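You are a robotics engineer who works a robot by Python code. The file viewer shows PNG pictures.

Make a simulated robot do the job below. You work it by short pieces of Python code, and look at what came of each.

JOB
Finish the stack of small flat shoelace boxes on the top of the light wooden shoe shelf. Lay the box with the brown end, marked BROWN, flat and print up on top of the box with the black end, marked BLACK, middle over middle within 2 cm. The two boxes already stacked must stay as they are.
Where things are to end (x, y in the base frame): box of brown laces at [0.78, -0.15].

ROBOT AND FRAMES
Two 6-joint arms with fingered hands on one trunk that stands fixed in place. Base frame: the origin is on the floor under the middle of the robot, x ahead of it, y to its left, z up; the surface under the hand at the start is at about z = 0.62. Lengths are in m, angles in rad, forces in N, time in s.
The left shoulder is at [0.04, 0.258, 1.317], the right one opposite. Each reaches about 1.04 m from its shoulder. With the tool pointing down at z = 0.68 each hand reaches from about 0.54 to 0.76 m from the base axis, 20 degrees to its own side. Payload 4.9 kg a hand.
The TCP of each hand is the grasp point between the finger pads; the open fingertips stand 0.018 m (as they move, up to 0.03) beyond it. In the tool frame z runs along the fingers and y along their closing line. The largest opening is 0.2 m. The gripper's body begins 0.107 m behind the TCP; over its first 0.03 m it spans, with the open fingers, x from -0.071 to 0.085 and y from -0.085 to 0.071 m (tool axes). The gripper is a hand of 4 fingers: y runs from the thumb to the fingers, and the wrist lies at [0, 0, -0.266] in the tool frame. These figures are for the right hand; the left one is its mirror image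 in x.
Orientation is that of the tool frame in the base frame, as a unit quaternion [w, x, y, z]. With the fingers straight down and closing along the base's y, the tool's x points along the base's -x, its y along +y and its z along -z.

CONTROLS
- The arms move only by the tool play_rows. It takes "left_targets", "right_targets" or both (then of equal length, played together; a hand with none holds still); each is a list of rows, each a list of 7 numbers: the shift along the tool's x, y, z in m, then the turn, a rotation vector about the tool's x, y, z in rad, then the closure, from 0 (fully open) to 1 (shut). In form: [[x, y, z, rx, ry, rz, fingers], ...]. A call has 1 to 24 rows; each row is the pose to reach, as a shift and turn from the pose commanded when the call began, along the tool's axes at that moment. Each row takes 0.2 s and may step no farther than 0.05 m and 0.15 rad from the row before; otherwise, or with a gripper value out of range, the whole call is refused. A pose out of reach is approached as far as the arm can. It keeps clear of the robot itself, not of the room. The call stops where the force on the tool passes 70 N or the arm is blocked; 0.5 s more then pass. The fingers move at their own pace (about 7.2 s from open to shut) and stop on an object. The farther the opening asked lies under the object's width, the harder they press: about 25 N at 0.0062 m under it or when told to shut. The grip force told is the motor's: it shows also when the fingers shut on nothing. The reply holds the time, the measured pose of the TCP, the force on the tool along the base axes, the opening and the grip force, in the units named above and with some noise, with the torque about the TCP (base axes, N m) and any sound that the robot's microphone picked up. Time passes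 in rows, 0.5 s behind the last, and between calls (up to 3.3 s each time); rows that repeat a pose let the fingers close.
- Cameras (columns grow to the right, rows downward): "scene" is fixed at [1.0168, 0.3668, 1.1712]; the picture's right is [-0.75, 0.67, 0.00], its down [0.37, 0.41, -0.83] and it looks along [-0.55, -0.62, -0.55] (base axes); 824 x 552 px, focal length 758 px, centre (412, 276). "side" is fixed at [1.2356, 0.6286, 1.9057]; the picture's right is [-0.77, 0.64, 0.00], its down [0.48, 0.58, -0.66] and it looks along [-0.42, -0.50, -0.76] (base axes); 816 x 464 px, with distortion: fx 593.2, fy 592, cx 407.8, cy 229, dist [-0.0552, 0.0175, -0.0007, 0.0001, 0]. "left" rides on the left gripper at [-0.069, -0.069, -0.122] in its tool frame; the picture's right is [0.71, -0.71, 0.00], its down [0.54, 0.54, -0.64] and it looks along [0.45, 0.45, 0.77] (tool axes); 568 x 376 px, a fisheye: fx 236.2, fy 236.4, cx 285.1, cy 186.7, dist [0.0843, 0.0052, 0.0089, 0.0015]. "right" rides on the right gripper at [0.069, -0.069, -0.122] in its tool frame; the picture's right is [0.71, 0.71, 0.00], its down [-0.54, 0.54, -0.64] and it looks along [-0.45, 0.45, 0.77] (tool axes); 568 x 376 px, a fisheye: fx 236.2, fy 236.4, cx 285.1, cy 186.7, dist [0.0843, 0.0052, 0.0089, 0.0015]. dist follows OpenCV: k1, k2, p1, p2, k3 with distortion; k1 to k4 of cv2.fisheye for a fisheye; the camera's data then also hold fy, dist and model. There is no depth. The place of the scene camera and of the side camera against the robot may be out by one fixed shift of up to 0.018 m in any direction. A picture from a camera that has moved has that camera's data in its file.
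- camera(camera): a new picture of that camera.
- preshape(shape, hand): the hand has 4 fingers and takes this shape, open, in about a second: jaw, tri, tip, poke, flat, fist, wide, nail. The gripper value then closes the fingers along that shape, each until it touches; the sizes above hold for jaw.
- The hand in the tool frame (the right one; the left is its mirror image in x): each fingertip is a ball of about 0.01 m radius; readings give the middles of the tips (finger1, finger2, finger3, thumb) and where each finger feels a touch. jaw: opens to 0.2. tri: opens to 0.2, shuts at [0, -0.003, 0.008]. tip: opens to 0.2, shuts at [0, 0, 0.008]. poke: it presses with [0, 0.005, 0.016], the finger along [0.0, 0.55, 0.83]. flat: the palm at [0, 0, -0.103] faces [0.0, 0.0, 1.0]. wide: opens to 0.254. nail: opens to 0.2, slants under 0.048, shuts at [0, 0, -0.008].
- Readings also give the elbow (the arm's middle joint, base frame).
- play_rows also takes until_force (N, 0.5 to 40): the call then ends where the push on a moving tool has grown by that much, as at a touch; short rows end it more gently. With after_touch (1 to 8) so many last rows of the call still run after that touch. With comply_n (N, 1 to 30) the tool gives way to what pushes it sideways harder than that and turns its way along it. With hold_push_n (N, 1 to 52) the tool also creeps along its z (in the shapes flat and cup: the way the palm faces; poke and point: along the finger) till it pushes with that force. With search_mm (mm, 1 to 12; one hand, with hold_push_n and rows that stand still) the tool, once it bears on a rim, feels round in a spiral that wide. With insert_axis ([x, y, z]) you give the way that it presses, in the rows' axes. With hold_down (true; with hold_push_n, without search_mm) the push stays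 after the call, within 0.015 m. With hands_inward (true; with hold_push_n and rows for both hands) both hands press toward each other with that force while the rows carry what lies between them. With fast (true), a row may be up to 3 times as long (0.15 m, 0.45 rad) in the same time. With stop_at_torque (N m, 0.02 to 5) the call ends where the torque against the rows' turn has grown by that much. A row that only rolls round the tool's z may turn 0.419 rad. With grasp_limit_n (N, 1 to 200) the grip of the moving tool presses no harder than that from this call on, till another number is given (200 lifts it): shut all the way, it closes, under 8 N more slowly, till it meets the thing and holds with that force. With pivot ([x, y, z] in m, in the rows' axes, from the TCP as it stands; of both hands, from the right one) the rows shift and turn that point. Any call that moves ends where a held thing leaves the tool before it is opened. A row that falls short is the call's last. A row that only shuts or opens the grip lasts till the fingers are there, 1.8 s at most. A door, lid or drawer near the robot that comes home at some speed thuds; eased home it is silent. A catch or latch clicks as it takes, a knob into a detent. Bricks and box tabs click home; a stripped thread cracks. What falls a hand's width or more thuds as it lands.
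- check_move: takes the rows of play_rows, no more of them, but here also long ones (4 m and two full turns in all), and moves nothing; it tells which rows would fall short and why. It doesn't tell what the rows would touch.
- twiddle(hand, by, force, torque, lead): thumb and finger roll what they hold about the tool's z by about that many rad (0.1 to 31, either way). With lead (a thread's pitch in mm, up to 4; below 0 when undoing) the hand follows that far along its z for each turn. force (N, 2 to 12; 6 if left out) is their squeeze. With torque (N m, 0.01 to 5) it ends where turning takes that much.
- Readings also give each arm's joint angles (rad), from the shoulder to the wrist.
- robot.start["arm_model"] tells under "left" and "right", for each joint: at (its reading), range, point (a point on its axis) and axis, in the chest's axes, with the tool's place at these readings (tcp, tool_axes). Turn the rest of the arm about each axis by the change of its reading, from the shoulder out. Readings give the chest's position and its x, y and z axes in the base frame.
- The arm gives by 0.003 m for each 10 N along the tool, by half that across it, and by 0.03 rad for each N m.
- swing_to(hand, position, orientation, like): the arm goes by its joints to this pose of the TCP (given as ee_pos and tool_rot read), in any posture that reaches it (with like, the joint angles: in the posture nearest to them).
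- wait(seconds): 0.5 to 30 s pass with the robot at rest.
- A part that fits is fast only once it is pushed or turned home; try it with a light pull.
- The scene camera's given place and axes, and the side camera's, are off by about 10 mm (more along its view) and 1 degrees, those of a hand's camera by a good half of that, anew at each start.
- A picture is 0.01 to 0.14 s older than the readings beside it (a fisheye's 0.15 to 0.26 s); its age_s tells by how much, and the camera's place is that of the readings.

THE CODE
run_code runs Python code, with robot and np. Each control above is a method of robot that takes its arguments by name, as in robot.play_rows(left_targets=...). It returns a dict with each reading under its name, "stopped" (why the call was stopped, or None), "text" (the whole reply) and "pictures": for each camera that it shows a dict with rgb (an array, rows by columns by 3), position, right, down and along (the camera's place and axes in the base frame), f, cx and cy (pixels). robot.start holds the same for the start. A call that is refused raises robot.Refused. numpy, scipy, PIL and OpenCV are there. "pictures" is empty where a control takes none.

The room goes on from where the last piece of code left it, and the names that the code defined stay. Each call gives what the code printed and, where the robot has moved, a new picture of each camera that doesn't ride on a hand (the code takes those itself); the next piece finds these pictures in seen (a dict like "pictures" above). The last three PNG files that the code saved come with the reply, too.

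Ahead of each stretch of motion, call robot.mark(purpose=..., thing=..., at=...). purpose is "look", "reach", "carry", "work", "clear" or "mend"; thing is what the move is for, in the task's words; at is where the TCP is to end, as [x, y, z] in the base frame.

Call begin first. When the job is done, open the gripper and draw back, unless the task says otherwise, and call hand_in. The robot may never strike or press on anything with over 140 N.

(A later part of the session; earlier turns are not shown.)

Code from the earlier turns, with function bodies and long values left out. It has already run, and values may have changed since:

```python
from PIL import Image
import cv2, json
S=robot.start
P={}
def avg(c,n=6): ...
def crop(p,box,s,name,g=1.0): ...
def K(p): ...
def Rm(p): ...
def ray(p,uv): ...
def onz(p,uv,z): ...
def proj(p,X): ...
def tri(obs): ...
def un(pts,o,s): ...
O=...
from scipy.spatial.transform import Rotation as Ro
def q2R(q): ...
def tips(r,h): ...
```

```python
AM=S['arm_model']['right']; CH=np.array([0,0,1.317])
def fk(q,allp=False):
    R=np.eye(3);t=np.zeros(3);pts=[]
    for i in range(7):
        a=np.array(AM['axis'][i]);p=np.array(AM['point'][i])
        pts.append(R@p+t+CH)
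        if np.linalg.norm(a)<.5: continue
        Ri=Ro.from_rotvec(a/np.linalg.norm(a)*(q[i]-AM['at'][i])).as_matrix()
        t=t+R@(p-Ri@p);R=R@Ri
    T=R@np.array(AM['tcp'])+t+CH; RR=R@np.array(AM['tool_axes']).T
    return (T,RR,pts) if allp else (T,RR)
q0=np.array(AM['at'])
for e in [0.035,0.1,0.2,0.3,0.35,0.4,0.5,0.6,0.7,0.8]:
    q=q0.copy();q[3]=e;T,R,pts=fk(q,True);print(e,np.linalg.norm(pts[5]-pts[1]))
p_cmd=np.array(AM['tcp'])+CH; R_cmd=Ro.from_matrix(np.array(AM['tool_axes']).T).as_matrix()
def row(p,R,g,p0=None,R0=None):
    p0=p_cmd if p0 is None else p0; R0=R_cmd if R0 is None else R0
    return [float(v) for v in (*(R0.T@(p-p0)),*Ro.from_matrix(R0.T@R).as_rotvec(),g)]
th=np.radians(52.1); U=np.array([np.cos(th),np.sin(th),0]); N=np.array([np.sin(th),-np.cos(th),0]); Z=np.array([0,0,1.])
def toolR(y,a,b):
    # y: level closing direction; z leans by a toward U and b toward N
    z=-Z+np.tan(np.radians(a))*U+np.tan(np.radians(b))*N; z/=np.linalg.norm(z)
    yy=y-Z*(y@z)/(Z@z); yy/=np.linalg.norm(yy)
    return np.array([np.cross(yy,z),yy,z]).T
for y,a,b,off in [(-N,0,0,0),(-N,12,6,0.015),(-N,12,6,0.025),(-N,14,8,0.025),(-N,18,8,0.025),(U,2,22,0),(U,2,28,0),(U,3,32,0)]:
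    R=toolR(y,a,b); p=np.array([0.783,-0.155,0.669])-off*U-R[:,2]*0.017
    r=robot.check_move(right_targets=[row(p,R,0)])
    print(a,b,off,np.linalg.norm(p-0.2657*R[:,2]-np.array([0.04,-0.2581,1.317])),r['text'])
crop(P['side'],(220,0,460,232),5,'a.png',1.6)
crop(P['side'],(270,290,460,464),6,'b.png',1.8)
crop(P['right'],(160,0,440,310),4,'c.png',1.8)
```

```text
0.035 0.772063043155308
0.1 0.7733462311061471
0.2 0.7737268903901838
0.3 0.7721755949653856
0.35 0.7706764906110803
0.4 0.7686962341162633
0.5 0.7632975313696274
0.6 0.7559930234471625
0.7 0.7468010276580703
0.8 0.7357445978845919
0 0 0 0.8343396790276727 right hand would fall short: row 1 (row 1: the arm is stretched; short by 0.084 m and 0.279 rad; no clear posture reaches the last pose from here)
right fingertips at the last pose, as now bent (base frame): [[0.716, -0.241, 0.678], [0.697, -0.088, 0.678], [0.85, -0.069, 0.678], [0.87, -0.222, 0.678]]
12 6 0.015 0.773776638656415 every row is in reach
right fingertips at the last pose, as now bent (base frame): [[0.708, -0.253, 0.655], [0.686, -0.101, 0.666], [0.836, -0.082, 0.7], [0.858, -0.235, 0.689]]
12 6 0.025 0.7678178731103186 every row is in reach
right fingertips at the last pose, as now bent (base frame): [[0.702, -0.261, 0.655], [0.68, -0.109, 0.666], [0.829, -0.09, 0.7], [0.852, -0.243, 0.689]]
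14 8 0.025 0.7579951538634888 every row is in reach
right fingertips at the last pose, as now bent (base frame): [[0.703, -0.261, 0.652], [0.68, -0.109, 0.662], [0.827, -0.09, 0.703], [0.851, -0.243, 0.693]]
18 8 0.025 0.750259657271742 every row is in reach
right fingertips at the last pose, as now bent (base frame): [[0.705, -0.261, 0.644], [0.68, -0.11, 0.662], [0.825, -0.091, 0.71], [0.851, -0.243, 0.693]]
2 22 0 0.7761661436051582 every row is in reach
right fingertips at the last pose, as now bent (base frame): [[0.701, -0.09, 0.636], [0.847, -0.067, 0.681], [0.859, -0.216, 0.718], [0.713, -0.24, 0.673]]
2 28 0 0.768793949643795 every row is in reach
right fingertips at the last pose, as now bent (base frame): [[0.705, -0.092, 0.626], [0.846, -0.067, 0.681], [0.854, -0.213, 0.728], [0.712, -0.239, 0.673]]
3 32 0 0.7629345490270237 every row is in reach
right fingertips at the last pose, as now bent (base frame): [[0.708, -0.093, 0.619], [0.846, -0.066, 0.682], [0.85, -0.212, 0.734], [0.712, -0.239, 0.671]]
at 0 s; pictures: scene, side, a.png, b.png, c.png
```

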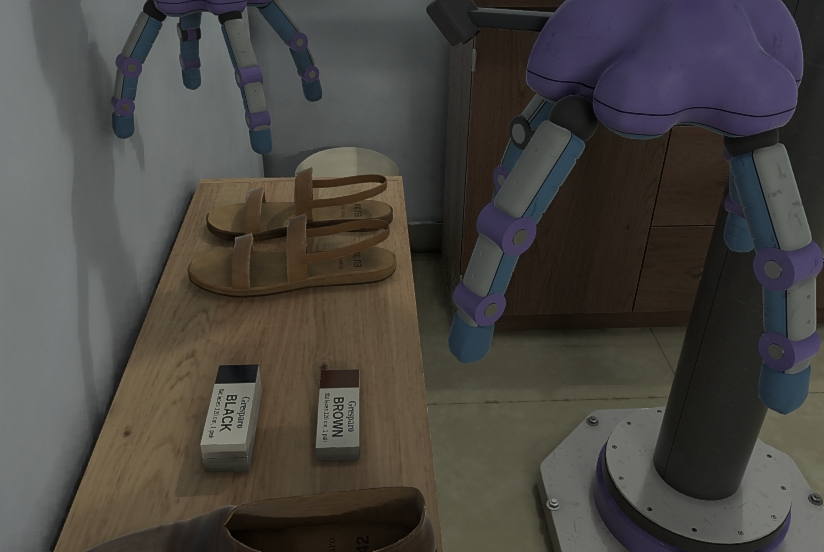

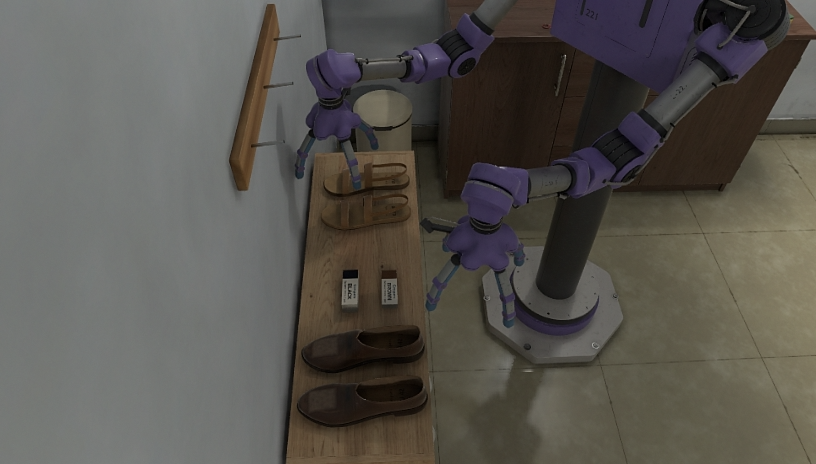

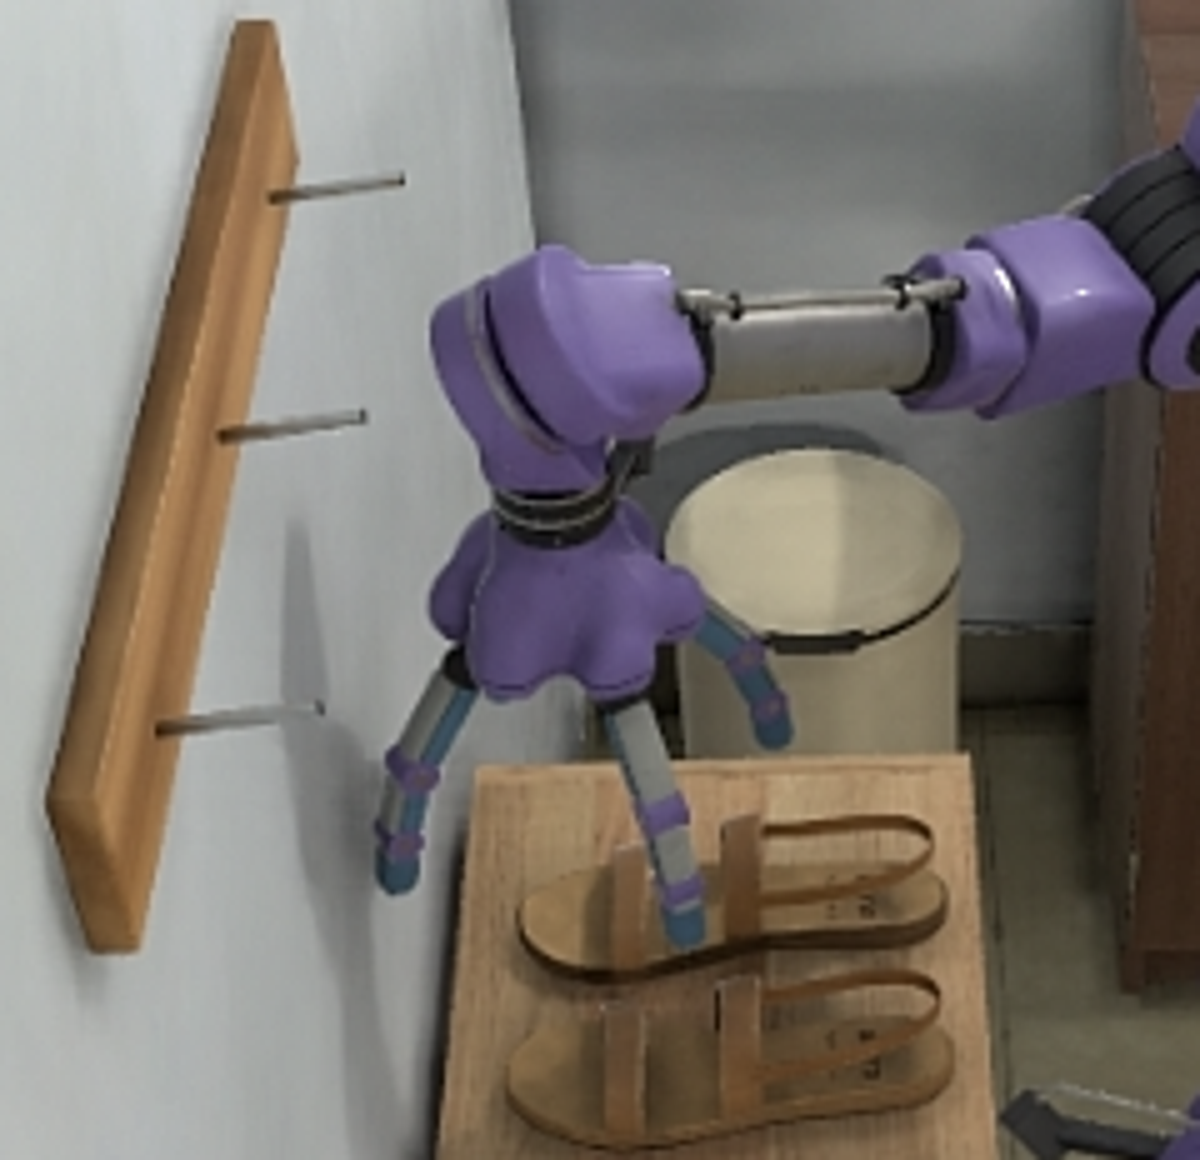

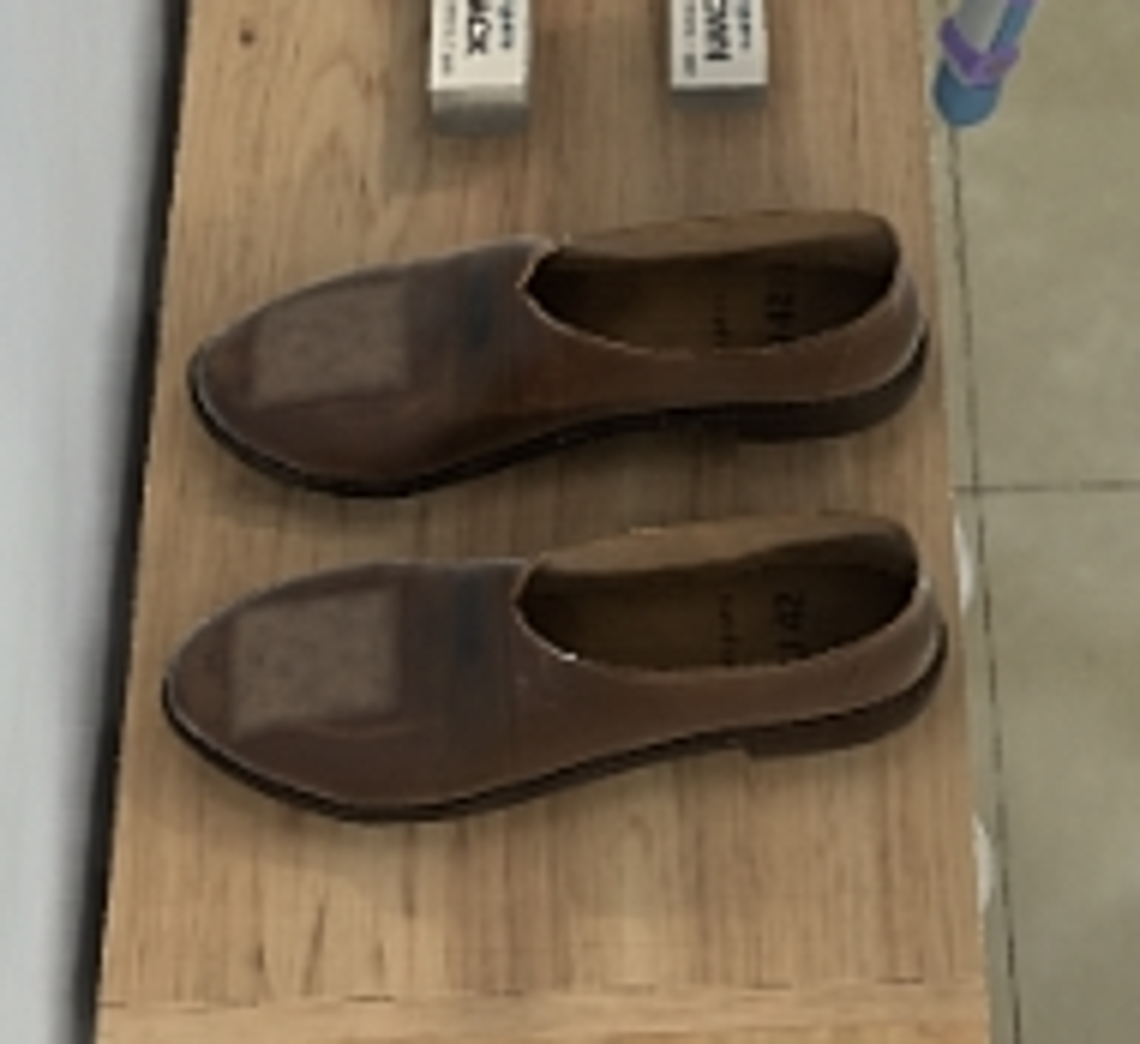

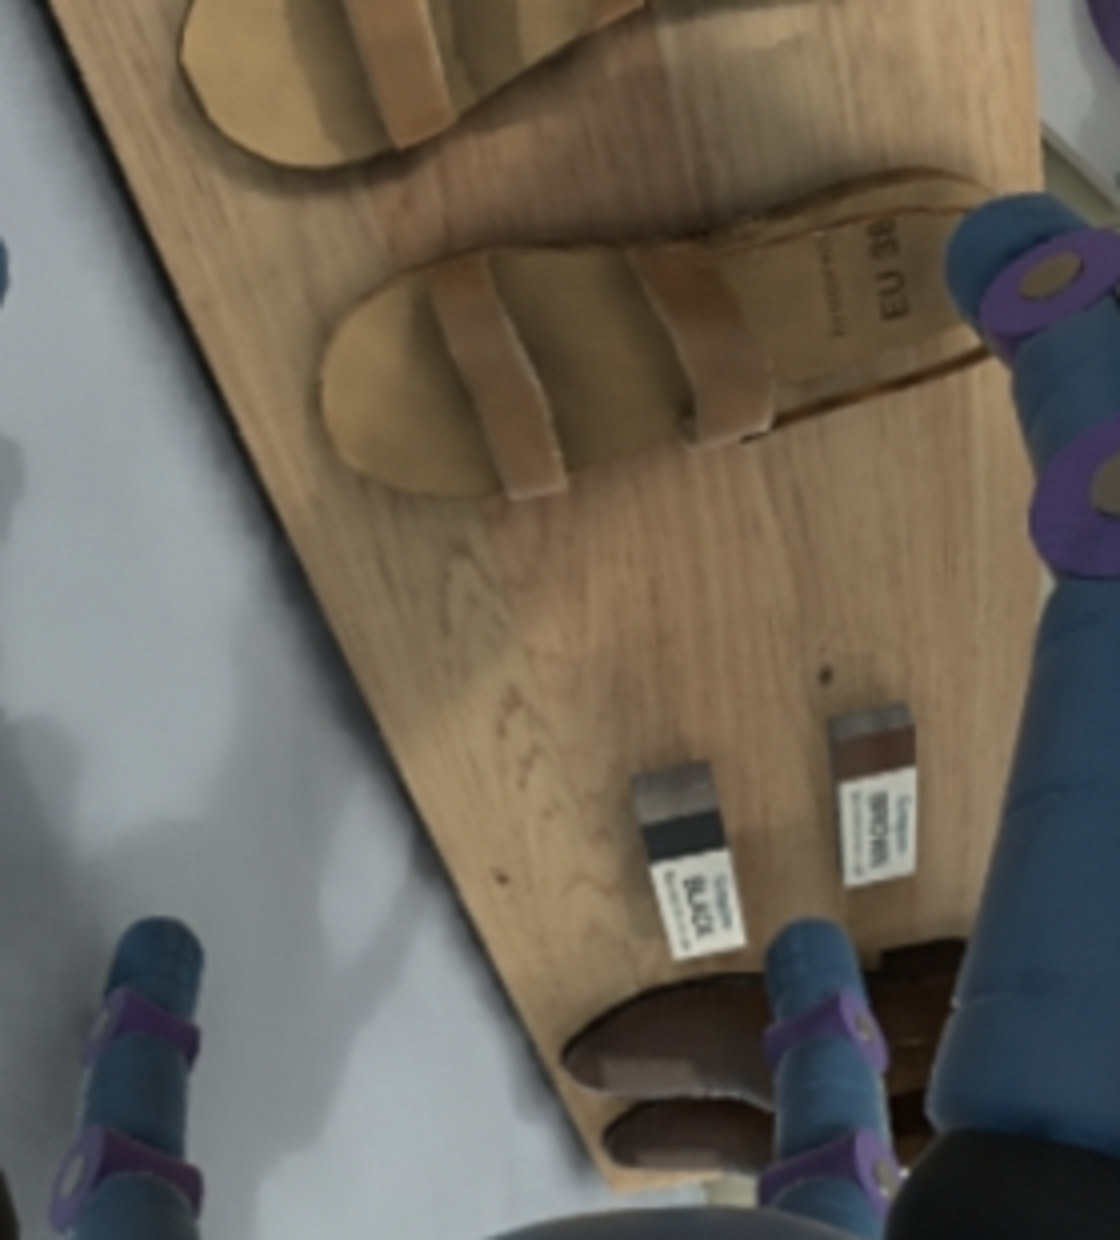

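```python
from scipy.optimize import least_squares
nomR=np.array([[.11,0,.008],[0,.11,.008],[-.11,0,.008],[0,-.11,.008]]); nomL=nomR*[-1,1,1]
AL=S['arm_model']['left']
TR=p_cmd+nomR@R_cmd.T; TL=np.array(AL['tcp'])+CH+nomL@np.array(AL['tool_axes'])
known={'scene':(np.r_[TL[:3],TR],un([(937,687),(1568,783),(1477,475),(626,185),(523,287),(246,256),(384,161)],(0,0),2)),
 'side':(np.r_[TR[:3],TL[:3]],np.r_[un([(773,729),(685,928),(396,874)],(220,0),5),un([(962,98)],(270,290),6),un([(1017,645),(1039,522)],(0,0),2)]),
 'right':(np.r_[TR,TL[:2]],un([(827,130),(724,481),(399,480),(290,133),(977,658),(1089,623)],(0,0),2))}
O['scene']['k2']=un([(253,865)],(0,0),2);O['side']['k2']=un([(247,37)],(270,290),6);O['right']['k2']=un([(502,879)],(160,0),4)
def adj(p,x):
    q=dict(p);R=Ro.from_rotvec(x[3:6]).as_matrix()
    q['position']=p['position']+x[:3]
    for k in ['right','down','along']: q[k]=R@p[k]
    return q
def boxpts(c,t,z,L,W,b):
    u=np.array([np.cos(t),np.sin(t),0]);n=np.array([np.sin(t),-np.cos(t),0]);C=np.array([c[0],c[1],z])
    return np.array([C+u*a+n*w for a in (-L/2,-L/2+b,L/2) for w in (W/2,-W/2)])
cams=['scene','side','right']
def model(y):
    z0,h,L,W,b=y[:5]
    return {'black':boxpts(y[5:7],y[7],z0+2*h,L,W,b),'brown':boxpts(y[8:10],y[10],z0+h,L,W,b),'knot':np.array([[y[11],y[12],z0]]),'k2':np.array([[y[13],y[14],z0]])}
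def res(x):
    M=model(x[18:]);r=[]
    for i,c in enumerate(cams):
        xi=x[6*i:6*i+6];q=adj(P[c],xi);k=.55 if c=='right' else 1
        r+=list(xi[:3]/(0.01*k))+list(xi[3:]/(0.012*k))
        r+=list(((proj(q,known[c][0])-known[c][1])/{'scene':1.2,'side':.7,'right':1.2}[c]).ravel())
        for n in M: r+=list(((proj(q,M[n])-O[c][n])/.4).ravel())
    return np.array(r)
x0=np.r_[np.zeros(18),.62,.018,.11,.04,.028,.783,-.155,th,.697,-.1,th,.66,-.176,.86,-.22]
so=least_squares(res,x0,x_scale=0.01);xs=so.x
sd=np.sqrt(np.diag(np.linalg.inv(so.jac.T@so.jac)))
print(so.cost,len(so.fun));print(xs[:18].reshape(3,6));print(xs[18:]);print(sd[18:]);print(np.degrees(xs[[25,28]]))
C={c:adj(P[c],xs[6*i:6*i+6]) for i,c in enumerate(cams)}
z0=xs[18];cb=np.array([xs[26],xs[27],z0]);ck=np.array([xs[23],xs[24],z0])
def loc(X): return (np.array(X)-cb)@np.array([U,N,Z]).T
print('black',loc(ck))
print('shelf corners',loc(onz(C['side'],np.r_[un([(477,768),(970,755)],(220,0),5),un([(98,1040),(990,1030)],(270,290),6)],z0)))
print('right tips',loc(TR),'left tips',loc(TL))
X,e=tri([(C['scene'],un([(449,1048)],(0,0),2)[0]),(C['side'],un([(519,286)],(270,290),6)[0])]);print('vamp peak',loc(X),e)
X,e=tri([(C['scene'],un([(474,1013)],(0,0),2)[0]),(C['side'],un([(556,243)],(270,290),6)[0])]);print('vamp side',loc(X),e)
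rs=un([(520,1000),(600,988),(700,979),(780,974),(825,975)],(0,0),2); rd=un([(600,230),(660,220),(730,213),(800,209),(865,211)],(270,290),6)
for h in [.05,.06,.07,.08,.09]:
    print(h,loc(onz(C['scene'],rs,z0+h))[:,:2].ravel(),'\n    ',loc(onz(C['side'],rd,z0+h))[:,:2].ravel())
print('sole',loc(onz(C['right'],un([(885,950),(960,938),(740,972),(680,980)],(160,0),4),z0)))
print('sandal',loc(onz(C['scene'],un([(480,594),(600,580),(760,567)],(0,0),2),z0)))
for uv in un([(157,730),(222,436),(272,198),(138,950)],(220,0),5):
    d=ray(C['side'],uv)[0];o=C['side']['position'];t=(0.225-(o-cb)@N)/(d@N);print('peg',loc(o+t*d))
# finger joints of the left finger1 in its radial plane
pl=np.array(AL['tcp'])+CH;RL=np.array(AL['tool_axes']).T
for uv,yo in [((1143,238),0),((1040,473),0.014),((982,621),0.013),((937,687),0)]:
    d=ray(C['scene'],un([uv],(0,0),2))[0];o=C['scene']['position'];t=(yo-(o-pl)@RL[:,1])/(d@RL[:,1]);print('joint',RL.T@(o+t*d-pl))
```

```text
1242.9151120969786 140
[[-0.0112 -0.0038  0.0029  0.0086 -0.0311 -0.0025]
 [-0.0369 -0.003   0.0291 -0.0003 -0.046  -0.0137]
 [-0.0005  0.005   0.0061  0.0192  0.038  -0.06  ]]
[ 0.6206  0.0174  0.1074  0.04    0.0274  0.7894 -0.1552  0.8836  0.7069 -0.0945  0.8865  0.6714 -0.1688  0.8725 -0.2236]
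[0.0008 0.0002 0.0004 0.0002 0.0003 0.0007 0.0007 0.0033 0.0007 0.0006 0.0032 0.0008 0.0008 0.0008 0.001 ]
[50.6265 50.7915]
black [0.0027 0.1024 0.    ]
shelf corners [[-0.5463  0.2262  0.    ]
 [-0.531  -0.0922  0.    ]
 [ 0.4383  0.2405  0.    ]
 [ 0.4526 -0.0858  0.    ]]
right tips [[-0.3306  0.0202  0.219 ]
 [-0.1814  0.0641  0.219 ]
 [-0.2253  0.2133  0.219 ]
 [-0.3745  0.1694  0.219 ]] left tips [[ 0.2315 -0.0972  0.2819]
 [ 0.2755 -0.2464  0.2819]
 [ 0.1263 -0.2904  0.2817]
 [ 0.0823 -0.1413  0.2817]]
vamp peak [0.1779 0.0789 0.0781] [array([-0.3,  0.3]), array([ 0.1, -0.1])]
vamp side [0.1673 0.0664 0.0873] [array([ 3.9, -2.9]), array([-1.1,  0.9])]
0.05 [ 0.1348  0.0601  0.1314  0.0277  0.1302 -0.0134  0.1304 -0.0464  0.1325 -0.065 ] 
     [ 0.1388  0.0493  0.1357  0.0249  0.1344 -0.0036  0.1344 -0.0321  0.1371 -0.0585]
0.06 [ 0.1429  0.058   0.1396  0.0263  0.1384 -0.014   0.1386 -0.0464  0.1406 -0.0646] 
     [ 0.1446  0.0485  0.1416  0.0243  0.1402 -0.004   0.1403 -0.0323  0.1429 -0.0584]
0.07 [ 0.1511  0.0559  0.1478  0.0248  0.1467 -0.0146  0.1468 -0.0464  0.1488 -0.0642] 
     [ 0.1504  0.0477  0.1474  0.0236  0.146  -0.0044  0.1461 -0.0325  0.1487 -0.0584]
0.08 [ 0.1592  0.0538  0.156   0.0234  0.1549 -0.0153  0.1551 -0.0464  0.157  -0.0638] 
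     [ 0.1561  0.0469  0.1532  0.023   0.1518 -0.0048  0.1519 -0.0327  0.1545 -0.0584]
0.09 [ 0.1673  0.0517  0.1642  0.0219  0.1631 -0.0159  0.1633 -0.0463  0.1652 -0.0634] 
     [ 0.1619  0.0461  0.159   0.0224  0.1577 -0.0052  0.1577 -0.0328  0.1603 -0.0583]
sole [[ 0.1494  0.002   0.    ]
 [ 0.1611 -0.0487  0.    ]
 [ 0.129   0.0953  0.    ]
 [ 0.1206  0.1327  0.    ]]
sandal [[-0.2171  0.1245  0.    ]
 [-0.2249  0.0514  0.    ]
 [-0.2295 -0.0482  0.    ]]
peg [0.0409 0.225  0.5738]
peg [-0.1537  0.225   0.5609]
peg [-0.3441  0.225   0.552 ]
peg [0.1348 0.225  0.554 ]
joint [-0.0577  0.     -0.1134]
joint [-0.0972  0.014  -0.0675]
joint [-0.1119  0.013  -0.0281]
joint [-0.1156  0.      0.0011]
at 0 s; pictures: none, as the robot has not moved
```

```python
for c in cams:
    print(c);print(np.c_[proj(P[c],known[c][0])-known[c][1],proj(C[c],known[c][0])-known[c][1]])
print(proj(P['right'],TL)*2)
```

```text
scene
[[10.6025 11.6109  7.9783  6.0791]
 [-6.3217  5.7527 -3.7298 -2.5683]
 [-0.1515  7.6876  2.3351 -6.609 ]
 [ 2.3022 10.0793 -0.9168 -4.3656]
 [ 5.6246 11.8891  2.0481  0.1671]
 [ 8.3557 14.1592  3.5296  4.363 ]
 [ 4.2787 12.2035 -0.246  -0.4452]]
side
[[ 1.471   0.8528 -0.2663 -0.8925]
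 [ 1.6265  0.1978  0.7725  0.0397]
 [ 2.2198  0.4463  1.5197  2.0417]
 [ 1.9709 -0.0843  2.2135  0.4961]
 [ 0.497   0.1755  0.518  -1.3692]
 [-0.0028  1.553  -0.6988 -1.325 ]]
right
[[ 14.1722   0.4148  -4.1019 -11.806 ]
 [  8.7421   0.4748   9.309   -7.2878]
 [  5.8529   1.1932   8.178    4.4619]
 [  5.5332  -1.8765  -2.3946   7.3055]
 [-40.242   24.5589 -27.3938  15.3541]
 [-43.9131  28.1799 -31.3624  15.1847]]
[[ 895.516   706.1178]
 [1000.1737  678.3598]
 [1096.9681  623.0733]
 [ 985.6276  657.3225]]
at 0 s; pictures: none, as the robot has not moved
```

```python
kid={'scene':[4,5,6,0,1,2,3],'side':[0,1,2,4,5,6],'right':[0,1,2,3,7,6]}
def alltips(dr,dz):
    n=nomR*[(.11+dr)/.11,(.11+dr)/.11,1]+[0,0,dz]
    return np.r_[p_cmd+n@R_cmd.T,pl+(n*[-1,1,1])@RL.T]
def res(x):
    M=model(x[18:]);r=list(x[-2:]/0.003);T=alltips(*x[-2:])
    for i,c in enumerate(cams):
        xi=x[6*i:6*i+6];q=adj(P[c],xi);k=.55 if c=='right' else 1
        r+=list(xi[:3]/(0.01*k))+list(xi[3:]/(0.012*k))
        r+=list(((proj(q,T[kid[c]])-known[c][1])/{'scene':1.2,'side':.7,'right':1.2}[c]).ravel())
        for n in M: r+=list(((proj(q,M[n])-O[c][n])/.4).ravel())
    return np.array(r)
so=least_squares(res,np.r_[x0,0,0],x_scale=0.01);xs=so.x
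sd=np.sqrt(np.diag(np.linalg.inv(so.jac.T@so.jac)))
print(so.cost,len(so.fun));print(xs[:18].reshape(3,6));print(xs[18:]);print(sd[18:]);print(np.degrees(xs[[25,28]]))
C={c:adj(P[c],xs[6*i:6*i+6]) for i,c in enumerate(cams)}
z0=xs[18];cb=np.array([xs[26],xs[27],z0]);ck=np.array([xs[23],xs[24],z0])
print('black',loc(ck))
print('shelf corners',loc(onz(C['side'],np.r_[un([(477,768),(970,755)],(220,0),5),un([(98,1040),(990,1030)],(270,290),6)],z0)))
print('right tips',loc(TR),'left tips',loc(TL))
X,e=tri([(C['scene'],un([(449,1048)],(0,0),2)[0]),(C['side'],un([(519,286)],(270,290),6)[0])]);print('vamp peak',loc(X),e)
for h in [.05,.06,.07,.08,.09]:
    print(h,loc(onz(C['scene'],rs,z0+h))[:,:2].ravel(),'\n    ',loc(onz(C['side'],rd,z0+h))[:,:2].ravel())
print('sole',loc(onz(C['right'],un([(885,950),(960,938),(740,972),(680,980)],(160,0),4),z0)))
print('sandal',loc(onz(C['scene'],un([(480,594),(600,580),(760,567)],(0,0),2),z0)))
for uv,yo in [((1143,238),0),((1040,473),0.014),((982,621),0.013),((937,687),0)]:
    d=ray(C['scene'],un([uv],(0,0),2))[0];o=C['scene']['position'];t=(yo-(o-pl)@RL[:,1])/(d@RL[:,1]);print('joint',RL.T@(o+t*d-pl))
X,e=tri([(C['scene'],np.array([452.,18])),(C['side'],np.array([427.,224]))]);print('left cam body',loc(X),RL.T@(X-pl),e)
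```

```text
20.42083315626431 142
[[-0.0066 -0.0017 -0.0156  0.0082  0.0137  0.0076]
 [ 0.0003 -0.0017 -0.0024  0.0009  0.0001 -0.0042]
 [-0.0058  0.0039  0.0056 -0.0014  0.0039  0.002 ]]
[ 0.619   0.0179  0.1094  0.0395  0.0279  0.7797 -0.1478  0.9101  0.6941 -0.093   0.909   0.6588 -0.1692  0.8623 -0.212   0.0015  0.    ]
[0.0027 0.0002 0.0004 0.0002 0.0004 0.0007 0.0007 0.0033 0.0007 0.0006 0.0033 0.0008 0.0008 0.0009 0.001  0.0005 0.0025]
[52.1437 52.08  ]
black [0.0094 0.1012 0.    ]
shelf corners [[-0.5479  0.231   0.    ]
 [-0.5485 -0.0879  0.    ]
 [ 0.4456  0.2301  0.    ]
 [ 0.4527 -0.0898  0.    ]]
right tips [[-0.3239  0.0312  0.2206]
 [-0.1746  0.0751  0.2206]
 [-0.2185  0.2243  0.2206]
 [-0.3678  0.1804  0.2206]] left tips [[ 0.2383 -0.0862  0.2835]
 [ 0.2823 -0.2354  0.2836]
 [ 0.1331 -0.2794  0.2834]
 [ 0.0891 -0.1302  0.2833]]
vamp peak [0.1813 0.0786 0.0723] [array([-0.6,  0.5]), array([ 0.2, -0.1])]
0.05 [ 0.1406  0.0586  0.1359  0.0271  0.1331 -0.0133  0.132  -0.046   0.1333 -0.0644] 
     [ 0.1437  0.0487  0.1399  0.0245  0.1376 -0.0037  0.1367 -0.0319  0.1386 -0.0581]
0.06 [ 0.1491  0.0568  0.1446  0.0258  0.1418 -0.0137  0.1407 -0.0457  0.142  -0.0637] 
     [ 0.1498  0.0481  0.146   0.0242  0.1438 -0.0038  0.1429 -0.0318  0.1448 -0.0578]
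0.07 [ 0.1577  0.0549  0.1532  0.0246  0.1505 -0.0141  0.1494 -0.0454  0.1507 -0.063 ] 
     [ 0.156   0.0476  0.1522  0.0239  0.15   -0.0039  0.1491 -0.0317  0.151  -0.0574]
0.08 [ 0.1662  0.053   0.1618  0.0234  0.1592 -0.0144  0.1581 -0.0451  0.1594 -0.0624] 
     [ 0.1621  0.0471  0.1584  0.0236  0.1561 -0.004   0.1553 -0.0315  0.1572 -0.0571]
0.09 [ 0.1747  0.0512  0.1704  0.0222  0.1679 -0.0148  0.1668 -0.0448  0.168  -0.0617] 
     [ 0.1682  0.0466  0.1645  0.0233  0.1623 -0.0041  0.1615 -0.0314  0.1633 -0.0567]
sole [[ 0.1475 -0.0083  0.    ]
 [ 0.1532 -0.0587  0.    ]
 [ 0.1381  0.0858  0.    ]
 [ 0.134   0.1241  0.    ]]
sandal [[-0.2176  0.1263  0.    ]
 [-0.2302  0.054   0.    ]
 [-0.2411 -0.0459  0.    ]]
joint [-0.059  -0.     -0.1083]
joint [-0.0962  0.014  -0.0608]
joint [-0.1093  0.013  -0.021 ]
joint [-0.1119  0.      0.0079]
left cam body [ 0.1494 -0.0794  0.4303] [-0.0736 -0.0812 -0.1389] [array([1.5, 0.1]), array([-0.4, -0. ])]
at 0 s; pictures: none, as the robot has not moved
```

```python
from scipy.spatial.transform import Slerp
g_cmd=0.
def path(p1,R1,n,g1=None,ease=True,p0=None,R0=None,g0=None):
    p0=p_cmd if p0 is None else p0;R0=R_cmd if R0 is None else R0;g0=g_cmd if g0 is None else g0;g1=g0 if g1 is None else g1
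    sl=Slerp([0,1],Ro.from_matrix([R0,R1]));out=[]
    for i in range(1,n+1):
        t=i/n;s=(1-np.cos(np.pi*t))/2 if ease else t
        out.append((p0+(p1-p0)*s,sl(s).as_matrix(),g0+(g1-g0)*t))
    return out
def show(r):
    for k,v in r.items():
        if k not in('text','pictures') and not k.startswith(('left','chest')): print(k,v)
def play(W,**kw):
    global p_cmd,R_cmd,g_cmd,last
    last=robot.play_rows(right_targets=[row(*w) for w in W],**kw)
    p_cmd,R_cmd,g_cmd=W[-1]
    show(last)
    print('pos err',np.array(last['right_ee_pos'])-p_cmd,'rot err',Ro.from_matrix(q2R(last['right_tool_rot'])@R_cmd.T).as_rotvec())
    print('tips local',loc(tips(last,'right')))
    return last
Rg=toolR(-N,9.5,5.5);off=0.022
pg=cb-off*U+0.0145*Z-0.015*Rg[:,2]
p1=pg-0.14*Rg[:,2]
W=path(p1,Rg,14)
ch=robot.check_move(right_targets=[row(*w) for w in W]);print(ch['text'])
print('max n of tips',[round(loc(w[0]+nomR@w[1].T)[:,1].max(),3) for w in W])
if 'every row is in reach' in ch['text']:
    robot.mark(purpose='reach',thing='box of brown laces',at=[float(v) for v in pg])
    r=play(W)
    if not r['stopped']:
        last=robot.preshape(shape='tip',hand='right');show(last)
        H1=avg('right',4);crop(H1,(0,0,568,376),2,'a.png',1.5)
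```

```text
right hand would fall short: row 11, 12, 13, 14 (row 11: the arm would meet the robot's body; short by 0.005 m and 0.017 rad; no clear posture reaches the last pose from here; it does with the tool turned by [-0.035, 0.262, 0.017] rad about the base axes)
right fingertips at the last pose, as now bent (base frame): [[0.59, -0.207, 0.76], [0.569, -0.054, 0.767], [0.719, -0.035, 0.795], [0.741, -0.188, 0.788]]
max n of tips [np.float64(0.222), np.float64(0.214), np.float64(0.202), np.float64(0.185), np.float64(0.167), np.float64(0.16), np.float64(0.152), np.float64(0.142), np.float64(0.131), np.float64(0.12), np.float64(0.111), np.float64(0.103), np.float64(0.097), np.float64(0.096)]
at 0 s; pictures: scene, side
```

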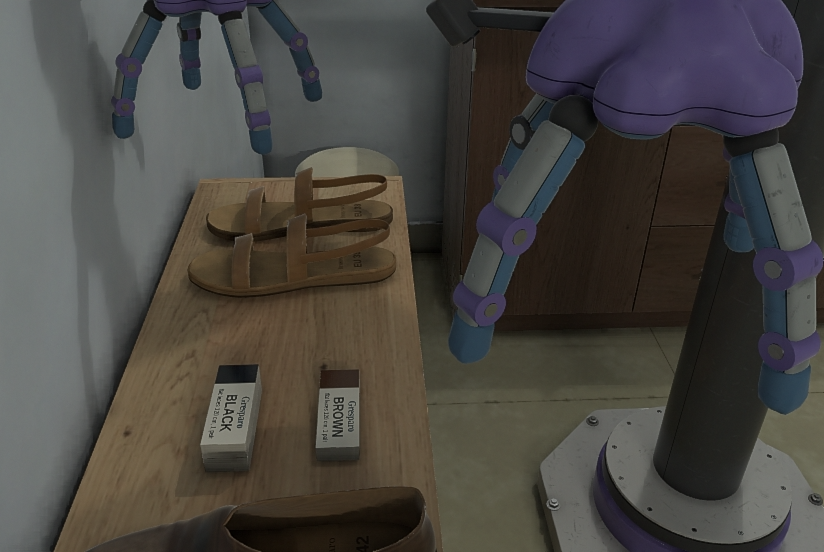

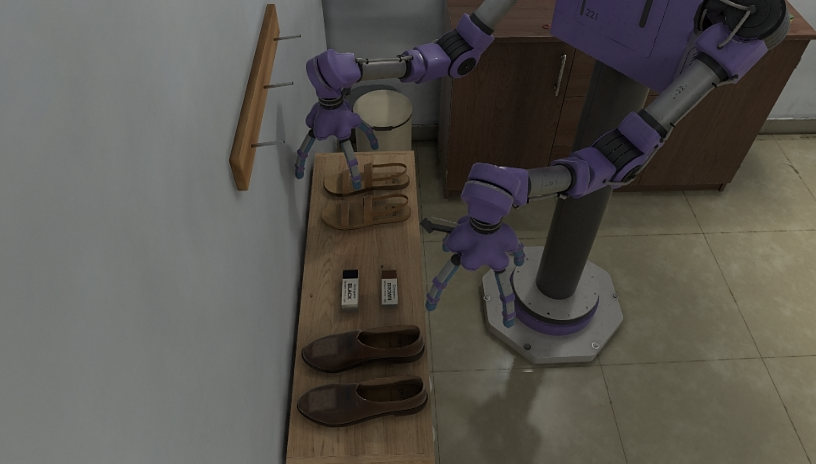

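```python
def ik(p,R,qi=q0):
    def f(q):
        T,RR=fk(q);return np.r_[T-p,0.3*Ro.from_matrix(RR@R.T).as_rotvec(),q[2]]
    s=least_squares(f,qi);return s.x,np.linalg.norm(s.fun)
for w in W[8:]: print(ik(w[0],w[1]))
def chk(*poses):
    return robot.check_move(right_targets=[row(p,R,g_cmd) for p,R in poses])['text'].split('\n')[0]
for d in [0,0.03,0.06,0.1]:
    p=pg-d*Rg[:,2];print('along',d,ik(p,Rg)[0],chk((p,Rg)))
for d in [0.03,0.06,0.1,0.14]:
    p=pg+d*Z;print('up',d,ik(p,Rg)[0],chk((p,Rg)))
```

```text
(array([ 0.412 , -0.1159, -0.    ,  1.4309,  0.6437, -2.1111, -1.4348]), np.float64(3.6576188616052474e-10))
(array([ 0.4063, -0.1618,  0.    ,  1.4154,  0.5799, -2.057 , -1.5582]), np.float64(1.950440947640321e-09))
(array([ 0.4032, -0.1981,  0.    ,  1.3985,  0.5301, -2.011 , -1.6597]), np.float64(6.8703541362488e-09))
(array([ 0.4019, -0.2242,  0.    ,  1.3834,  0.4947, -1.9761, -1.7351]), np.float64(1.7107904389819828e-08))
(array([ 0.4016, -0.2399, -0.    ,  1.3731,  0.4738, -1.9544, -1.7814]), np.float64(3.0568553690378814e-15))
(array([ 0.4015, -0.2451, -0.    ,  1.3693,  0.4669, -1.947 , -1.797 ]), np.float64(4.89858946421127e-15))
along 0 [ 0.5211 -0.1945 -0.      0.8493  0.2853 -1.417  -1.9672] every row is in reach
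along 0.03 [ 0.474  -0.2048 -0.      0.9957  0.3238 -1.543  -1.9337] every row is in reach
along 0.06 [ 0.4416 -0.2155 -0.      1.117   0.3612 -1.6584 -1.8996] right hand would fall short: row 1 (row 1: the arm would meet the robot's body; short by 0.014 m and 0.052 rad; no clear posture reaches the last pose from here; it does with the tool turned by [0.262, 0.035, 0.052] rad about the base axes)
along 0.1 [ 0.4144 -0.2301 -0.      1.2536  0.412  -1.8042 -1.8512] right hand would fall short: row 1 (row 1: the arm would meet the robot's body; short by 0.029 m and 0.105 rad; no clear posture reaches the last pose from here; it does with the tool turned by [0.157, 0.209, 0.035] rad about the base axes)
up 0.03 [ 0.494  -0.2053  0.      0.9665  0.3197 -1.5313 -1.9332] every row is in reach
up 0.06 [ 0.4787 -0.2162  0.      1.0638  0.3536 -1.6377 -1.8985] every row is in reach
up 0.1 [ 0.4722 -0.2309  0.      1.1718  0.3999 -1.7725 -1.8494] right hand would fall short: row 1 (row 1: the arm would meet the robot's body; short by 0.019 m and 0.07 rad; no clear posture reaches the last pose from here; it does with the tool turned by [0.262, 0.035, 0.052] rad about the base axes)
up 0.14 [ 0.4784 -0.2453 -0.      1.2608  0.4497 -1.9036 -1.7955] right hand would fall short: row 1 (row 1: the arm would meet the robot's body; short by 0.025 m and 0.105 rad; no clear posture reaches the last pose from here; it does with the tool turned by [0.157, 0.209, 0.035] rad about the base axes)
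at 0 s; pictures: scene, side
```

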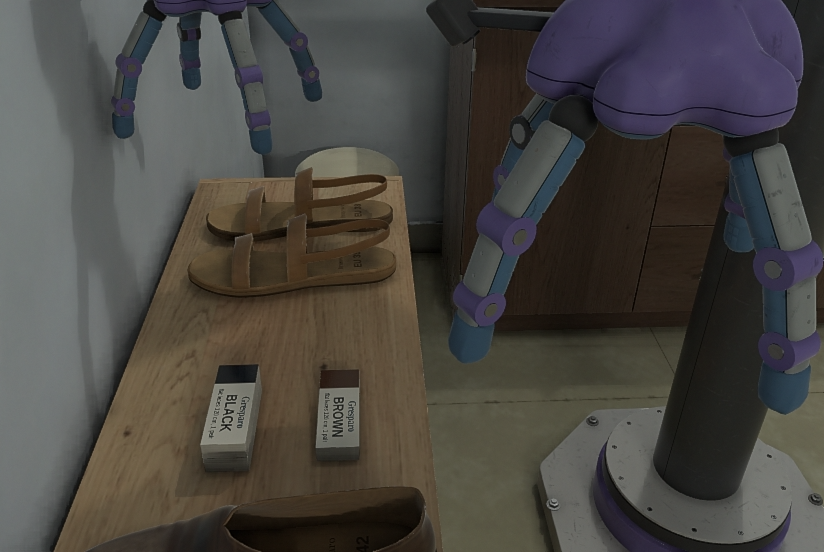

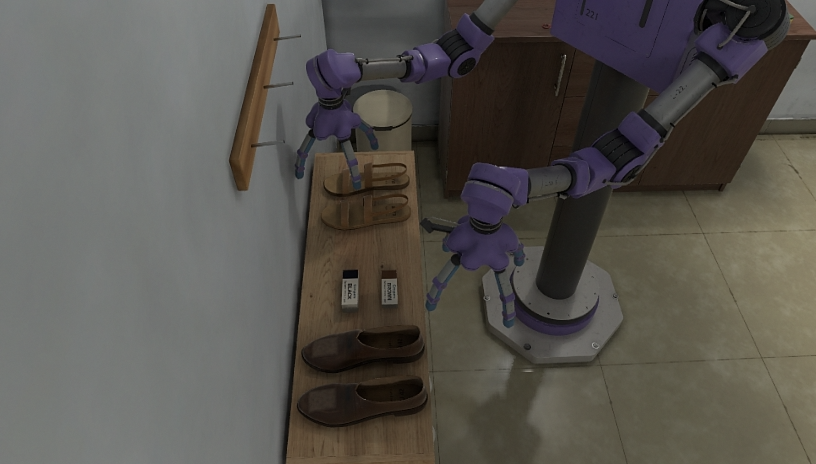

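```python
p1=pg+np.array([-0.005,-0.055,0.135])
W=path(p1,Rg,14)
t=chk(*[(w[0],w[1]) for w in W],(pg+np.array([0,-0.025,0.085]),Rg),(pg+0.04*Z,Rg),(pg,Rg));print(t)
print('max n of tips',max(loc(w[0]+nomR@w[1].T)[:,1].max() for w in W))
if 'every row is in reach' in t:
    robot.mark(purpose='reach',thing='box of brown laces',at=[float(v) for v in pg])
    r=play(W)
    if not r['stopped']:
        last=robot.preshape(shape='tip',hand='right');show(last)
        H1=avg('right',4);crop(H1,(0,0,568,376),2,'a.png',1.5)
```

```text
every row is in reach
max n of tips 0.22237040048779605
stopped None
t 3.2
right_ee_pos [0.6723, -0.1658, 0.7835]
right_tool_rot [0.094, -0.44, 0.893, -0.007]
right_force [0.3, -0.6, -0.3]
right_torque [0.01, 0.0, -0.01]
right_finger_gap 0.1998
right_gripper_force 0.0
right_shape jaw
right_fingertips [[0.1082, 0.0006, 0.0075], [-0.0003, 0.1084, 0.0085], [-0.1096, -0.0004, 0.0081], [0.0001, -0.1107, 0.0081]]
right_joint angles [0.45, -0.145, 0.0, 1.312, 0.559, -1.936, -1.813]
right_elbow [0.2316, -0.2052, 0.9985]
right joints allow a turn about the tool's z of [4.712, -1.047]
pos err [-0.0007  0.0007  0.0003] rot err [-0.0011  0.0016 -0.0017]
tips local [[-0.1764  0.0291  0.1396]
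 [-0.069  -0.0796  0.1459]
 [ 0.0386  0.0271  0.1744]
 [-0.0698  0.1385  0.1671]]
stopped None
t 4.1
right_ee_pos [0.6722, -0.166, 0.7835]
right_tool_rot [0.094, -0.439, 0.894, -0.006]
right_force [0.1, 0.4, -0.4]
right_torque [-0.01, 0.01, -0.02]
right_finger_gap 0.1998
right_gripper_force 0.1
right_shape tip
right_fingertips [[0.1443, -0.0004, -0.0108], [-0.0003, 0.1084, 0.0085], [-0.144, 0.0, -0.0114], [0.0001, -0.1107, 0.0081]]
right_joint angles [0.45, -0.145, 0.0, 1.312, 0.559, -1.936, -1.813]
right_elbow [0.2316, -0.2052, 0.9985]
at 4 s; pictures: scene, side, a.png
```

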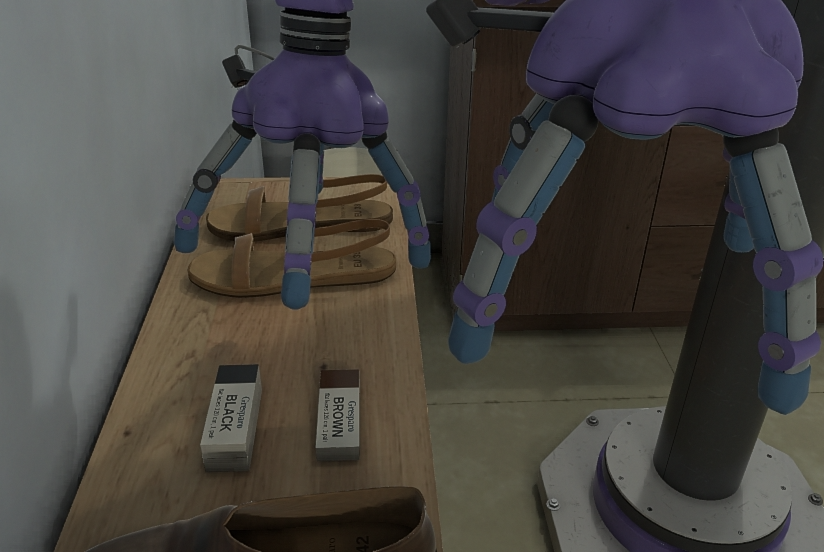

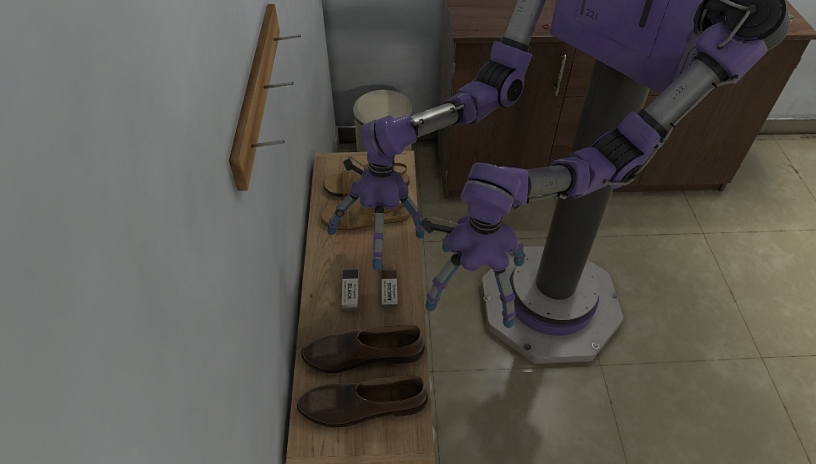

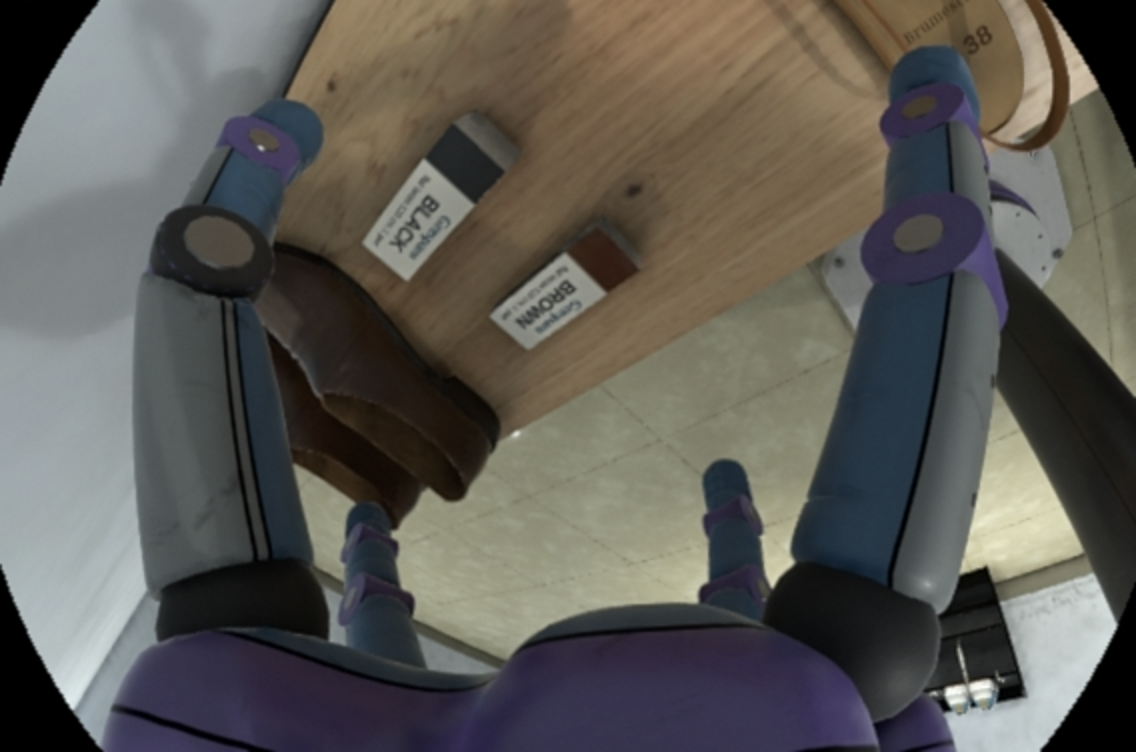

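```python
R_start=Ro.from_matrix(np.array(AM['tool_axes']).T).as_matrix()
def hand_adj(p,x):
    D=Rm(p)@Rm(P['right']).T
    return adj(p,np.r_[D@x[:3],D@x[3:6]])
H1c=hand_adj(H1,xs[12:18]);M=model(xs[18:])
def over(p,box,s,name,pts,g=1.6,circ=None):
    im=Image.fromarray(np.clip(np.asarray(p['rgb'],float)*g,0,255).astype(np.uint8)).crop(box)
    im=np.array(im.resize((im.width*s,im.height*s),Image.BICUBIC))
    for u in proj(p,pts): cv2.circle(im,tuple(np.round((u+.5-box[:2])*s).astype(int)),3,(255,0,0),-1)
    if circ is not None:
        for X,u in zip(circ,proj(p,circ)):
            cv2.circle(im,tuple(np.round((u+.5-box[:2])*s).astype(int)),int(s*0.01*p['f']/np.linalg.norm(X-p['position'])),(255,255,0),1)
    Image.fromarray(im).save(name)
def glob(l): return cb+np.array(l)@np.array([U,N,Z])
rim=glob([[.151,.048,.063],[.148,.024,.063],[.146,-.004,.064],[.145,-.032,.064],[.147,-.058,.065],[.1813,.0786,.0723]])
over(H1c,(130,30,340,270),5,'a.png',np.r_[M['black'],M['brown'],M['knot'],M['k2'],rim],circ=tips(last,'right'))
S1=avg('scene',4);S1c=adj(S1,xs[:6]);T1=tips(last,'right')
over(S1c,(160,180,450,330),4,'b.png',M['knot'],circ=T1)
```

```text
at 4 s; pictures: a.png, b.png
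```

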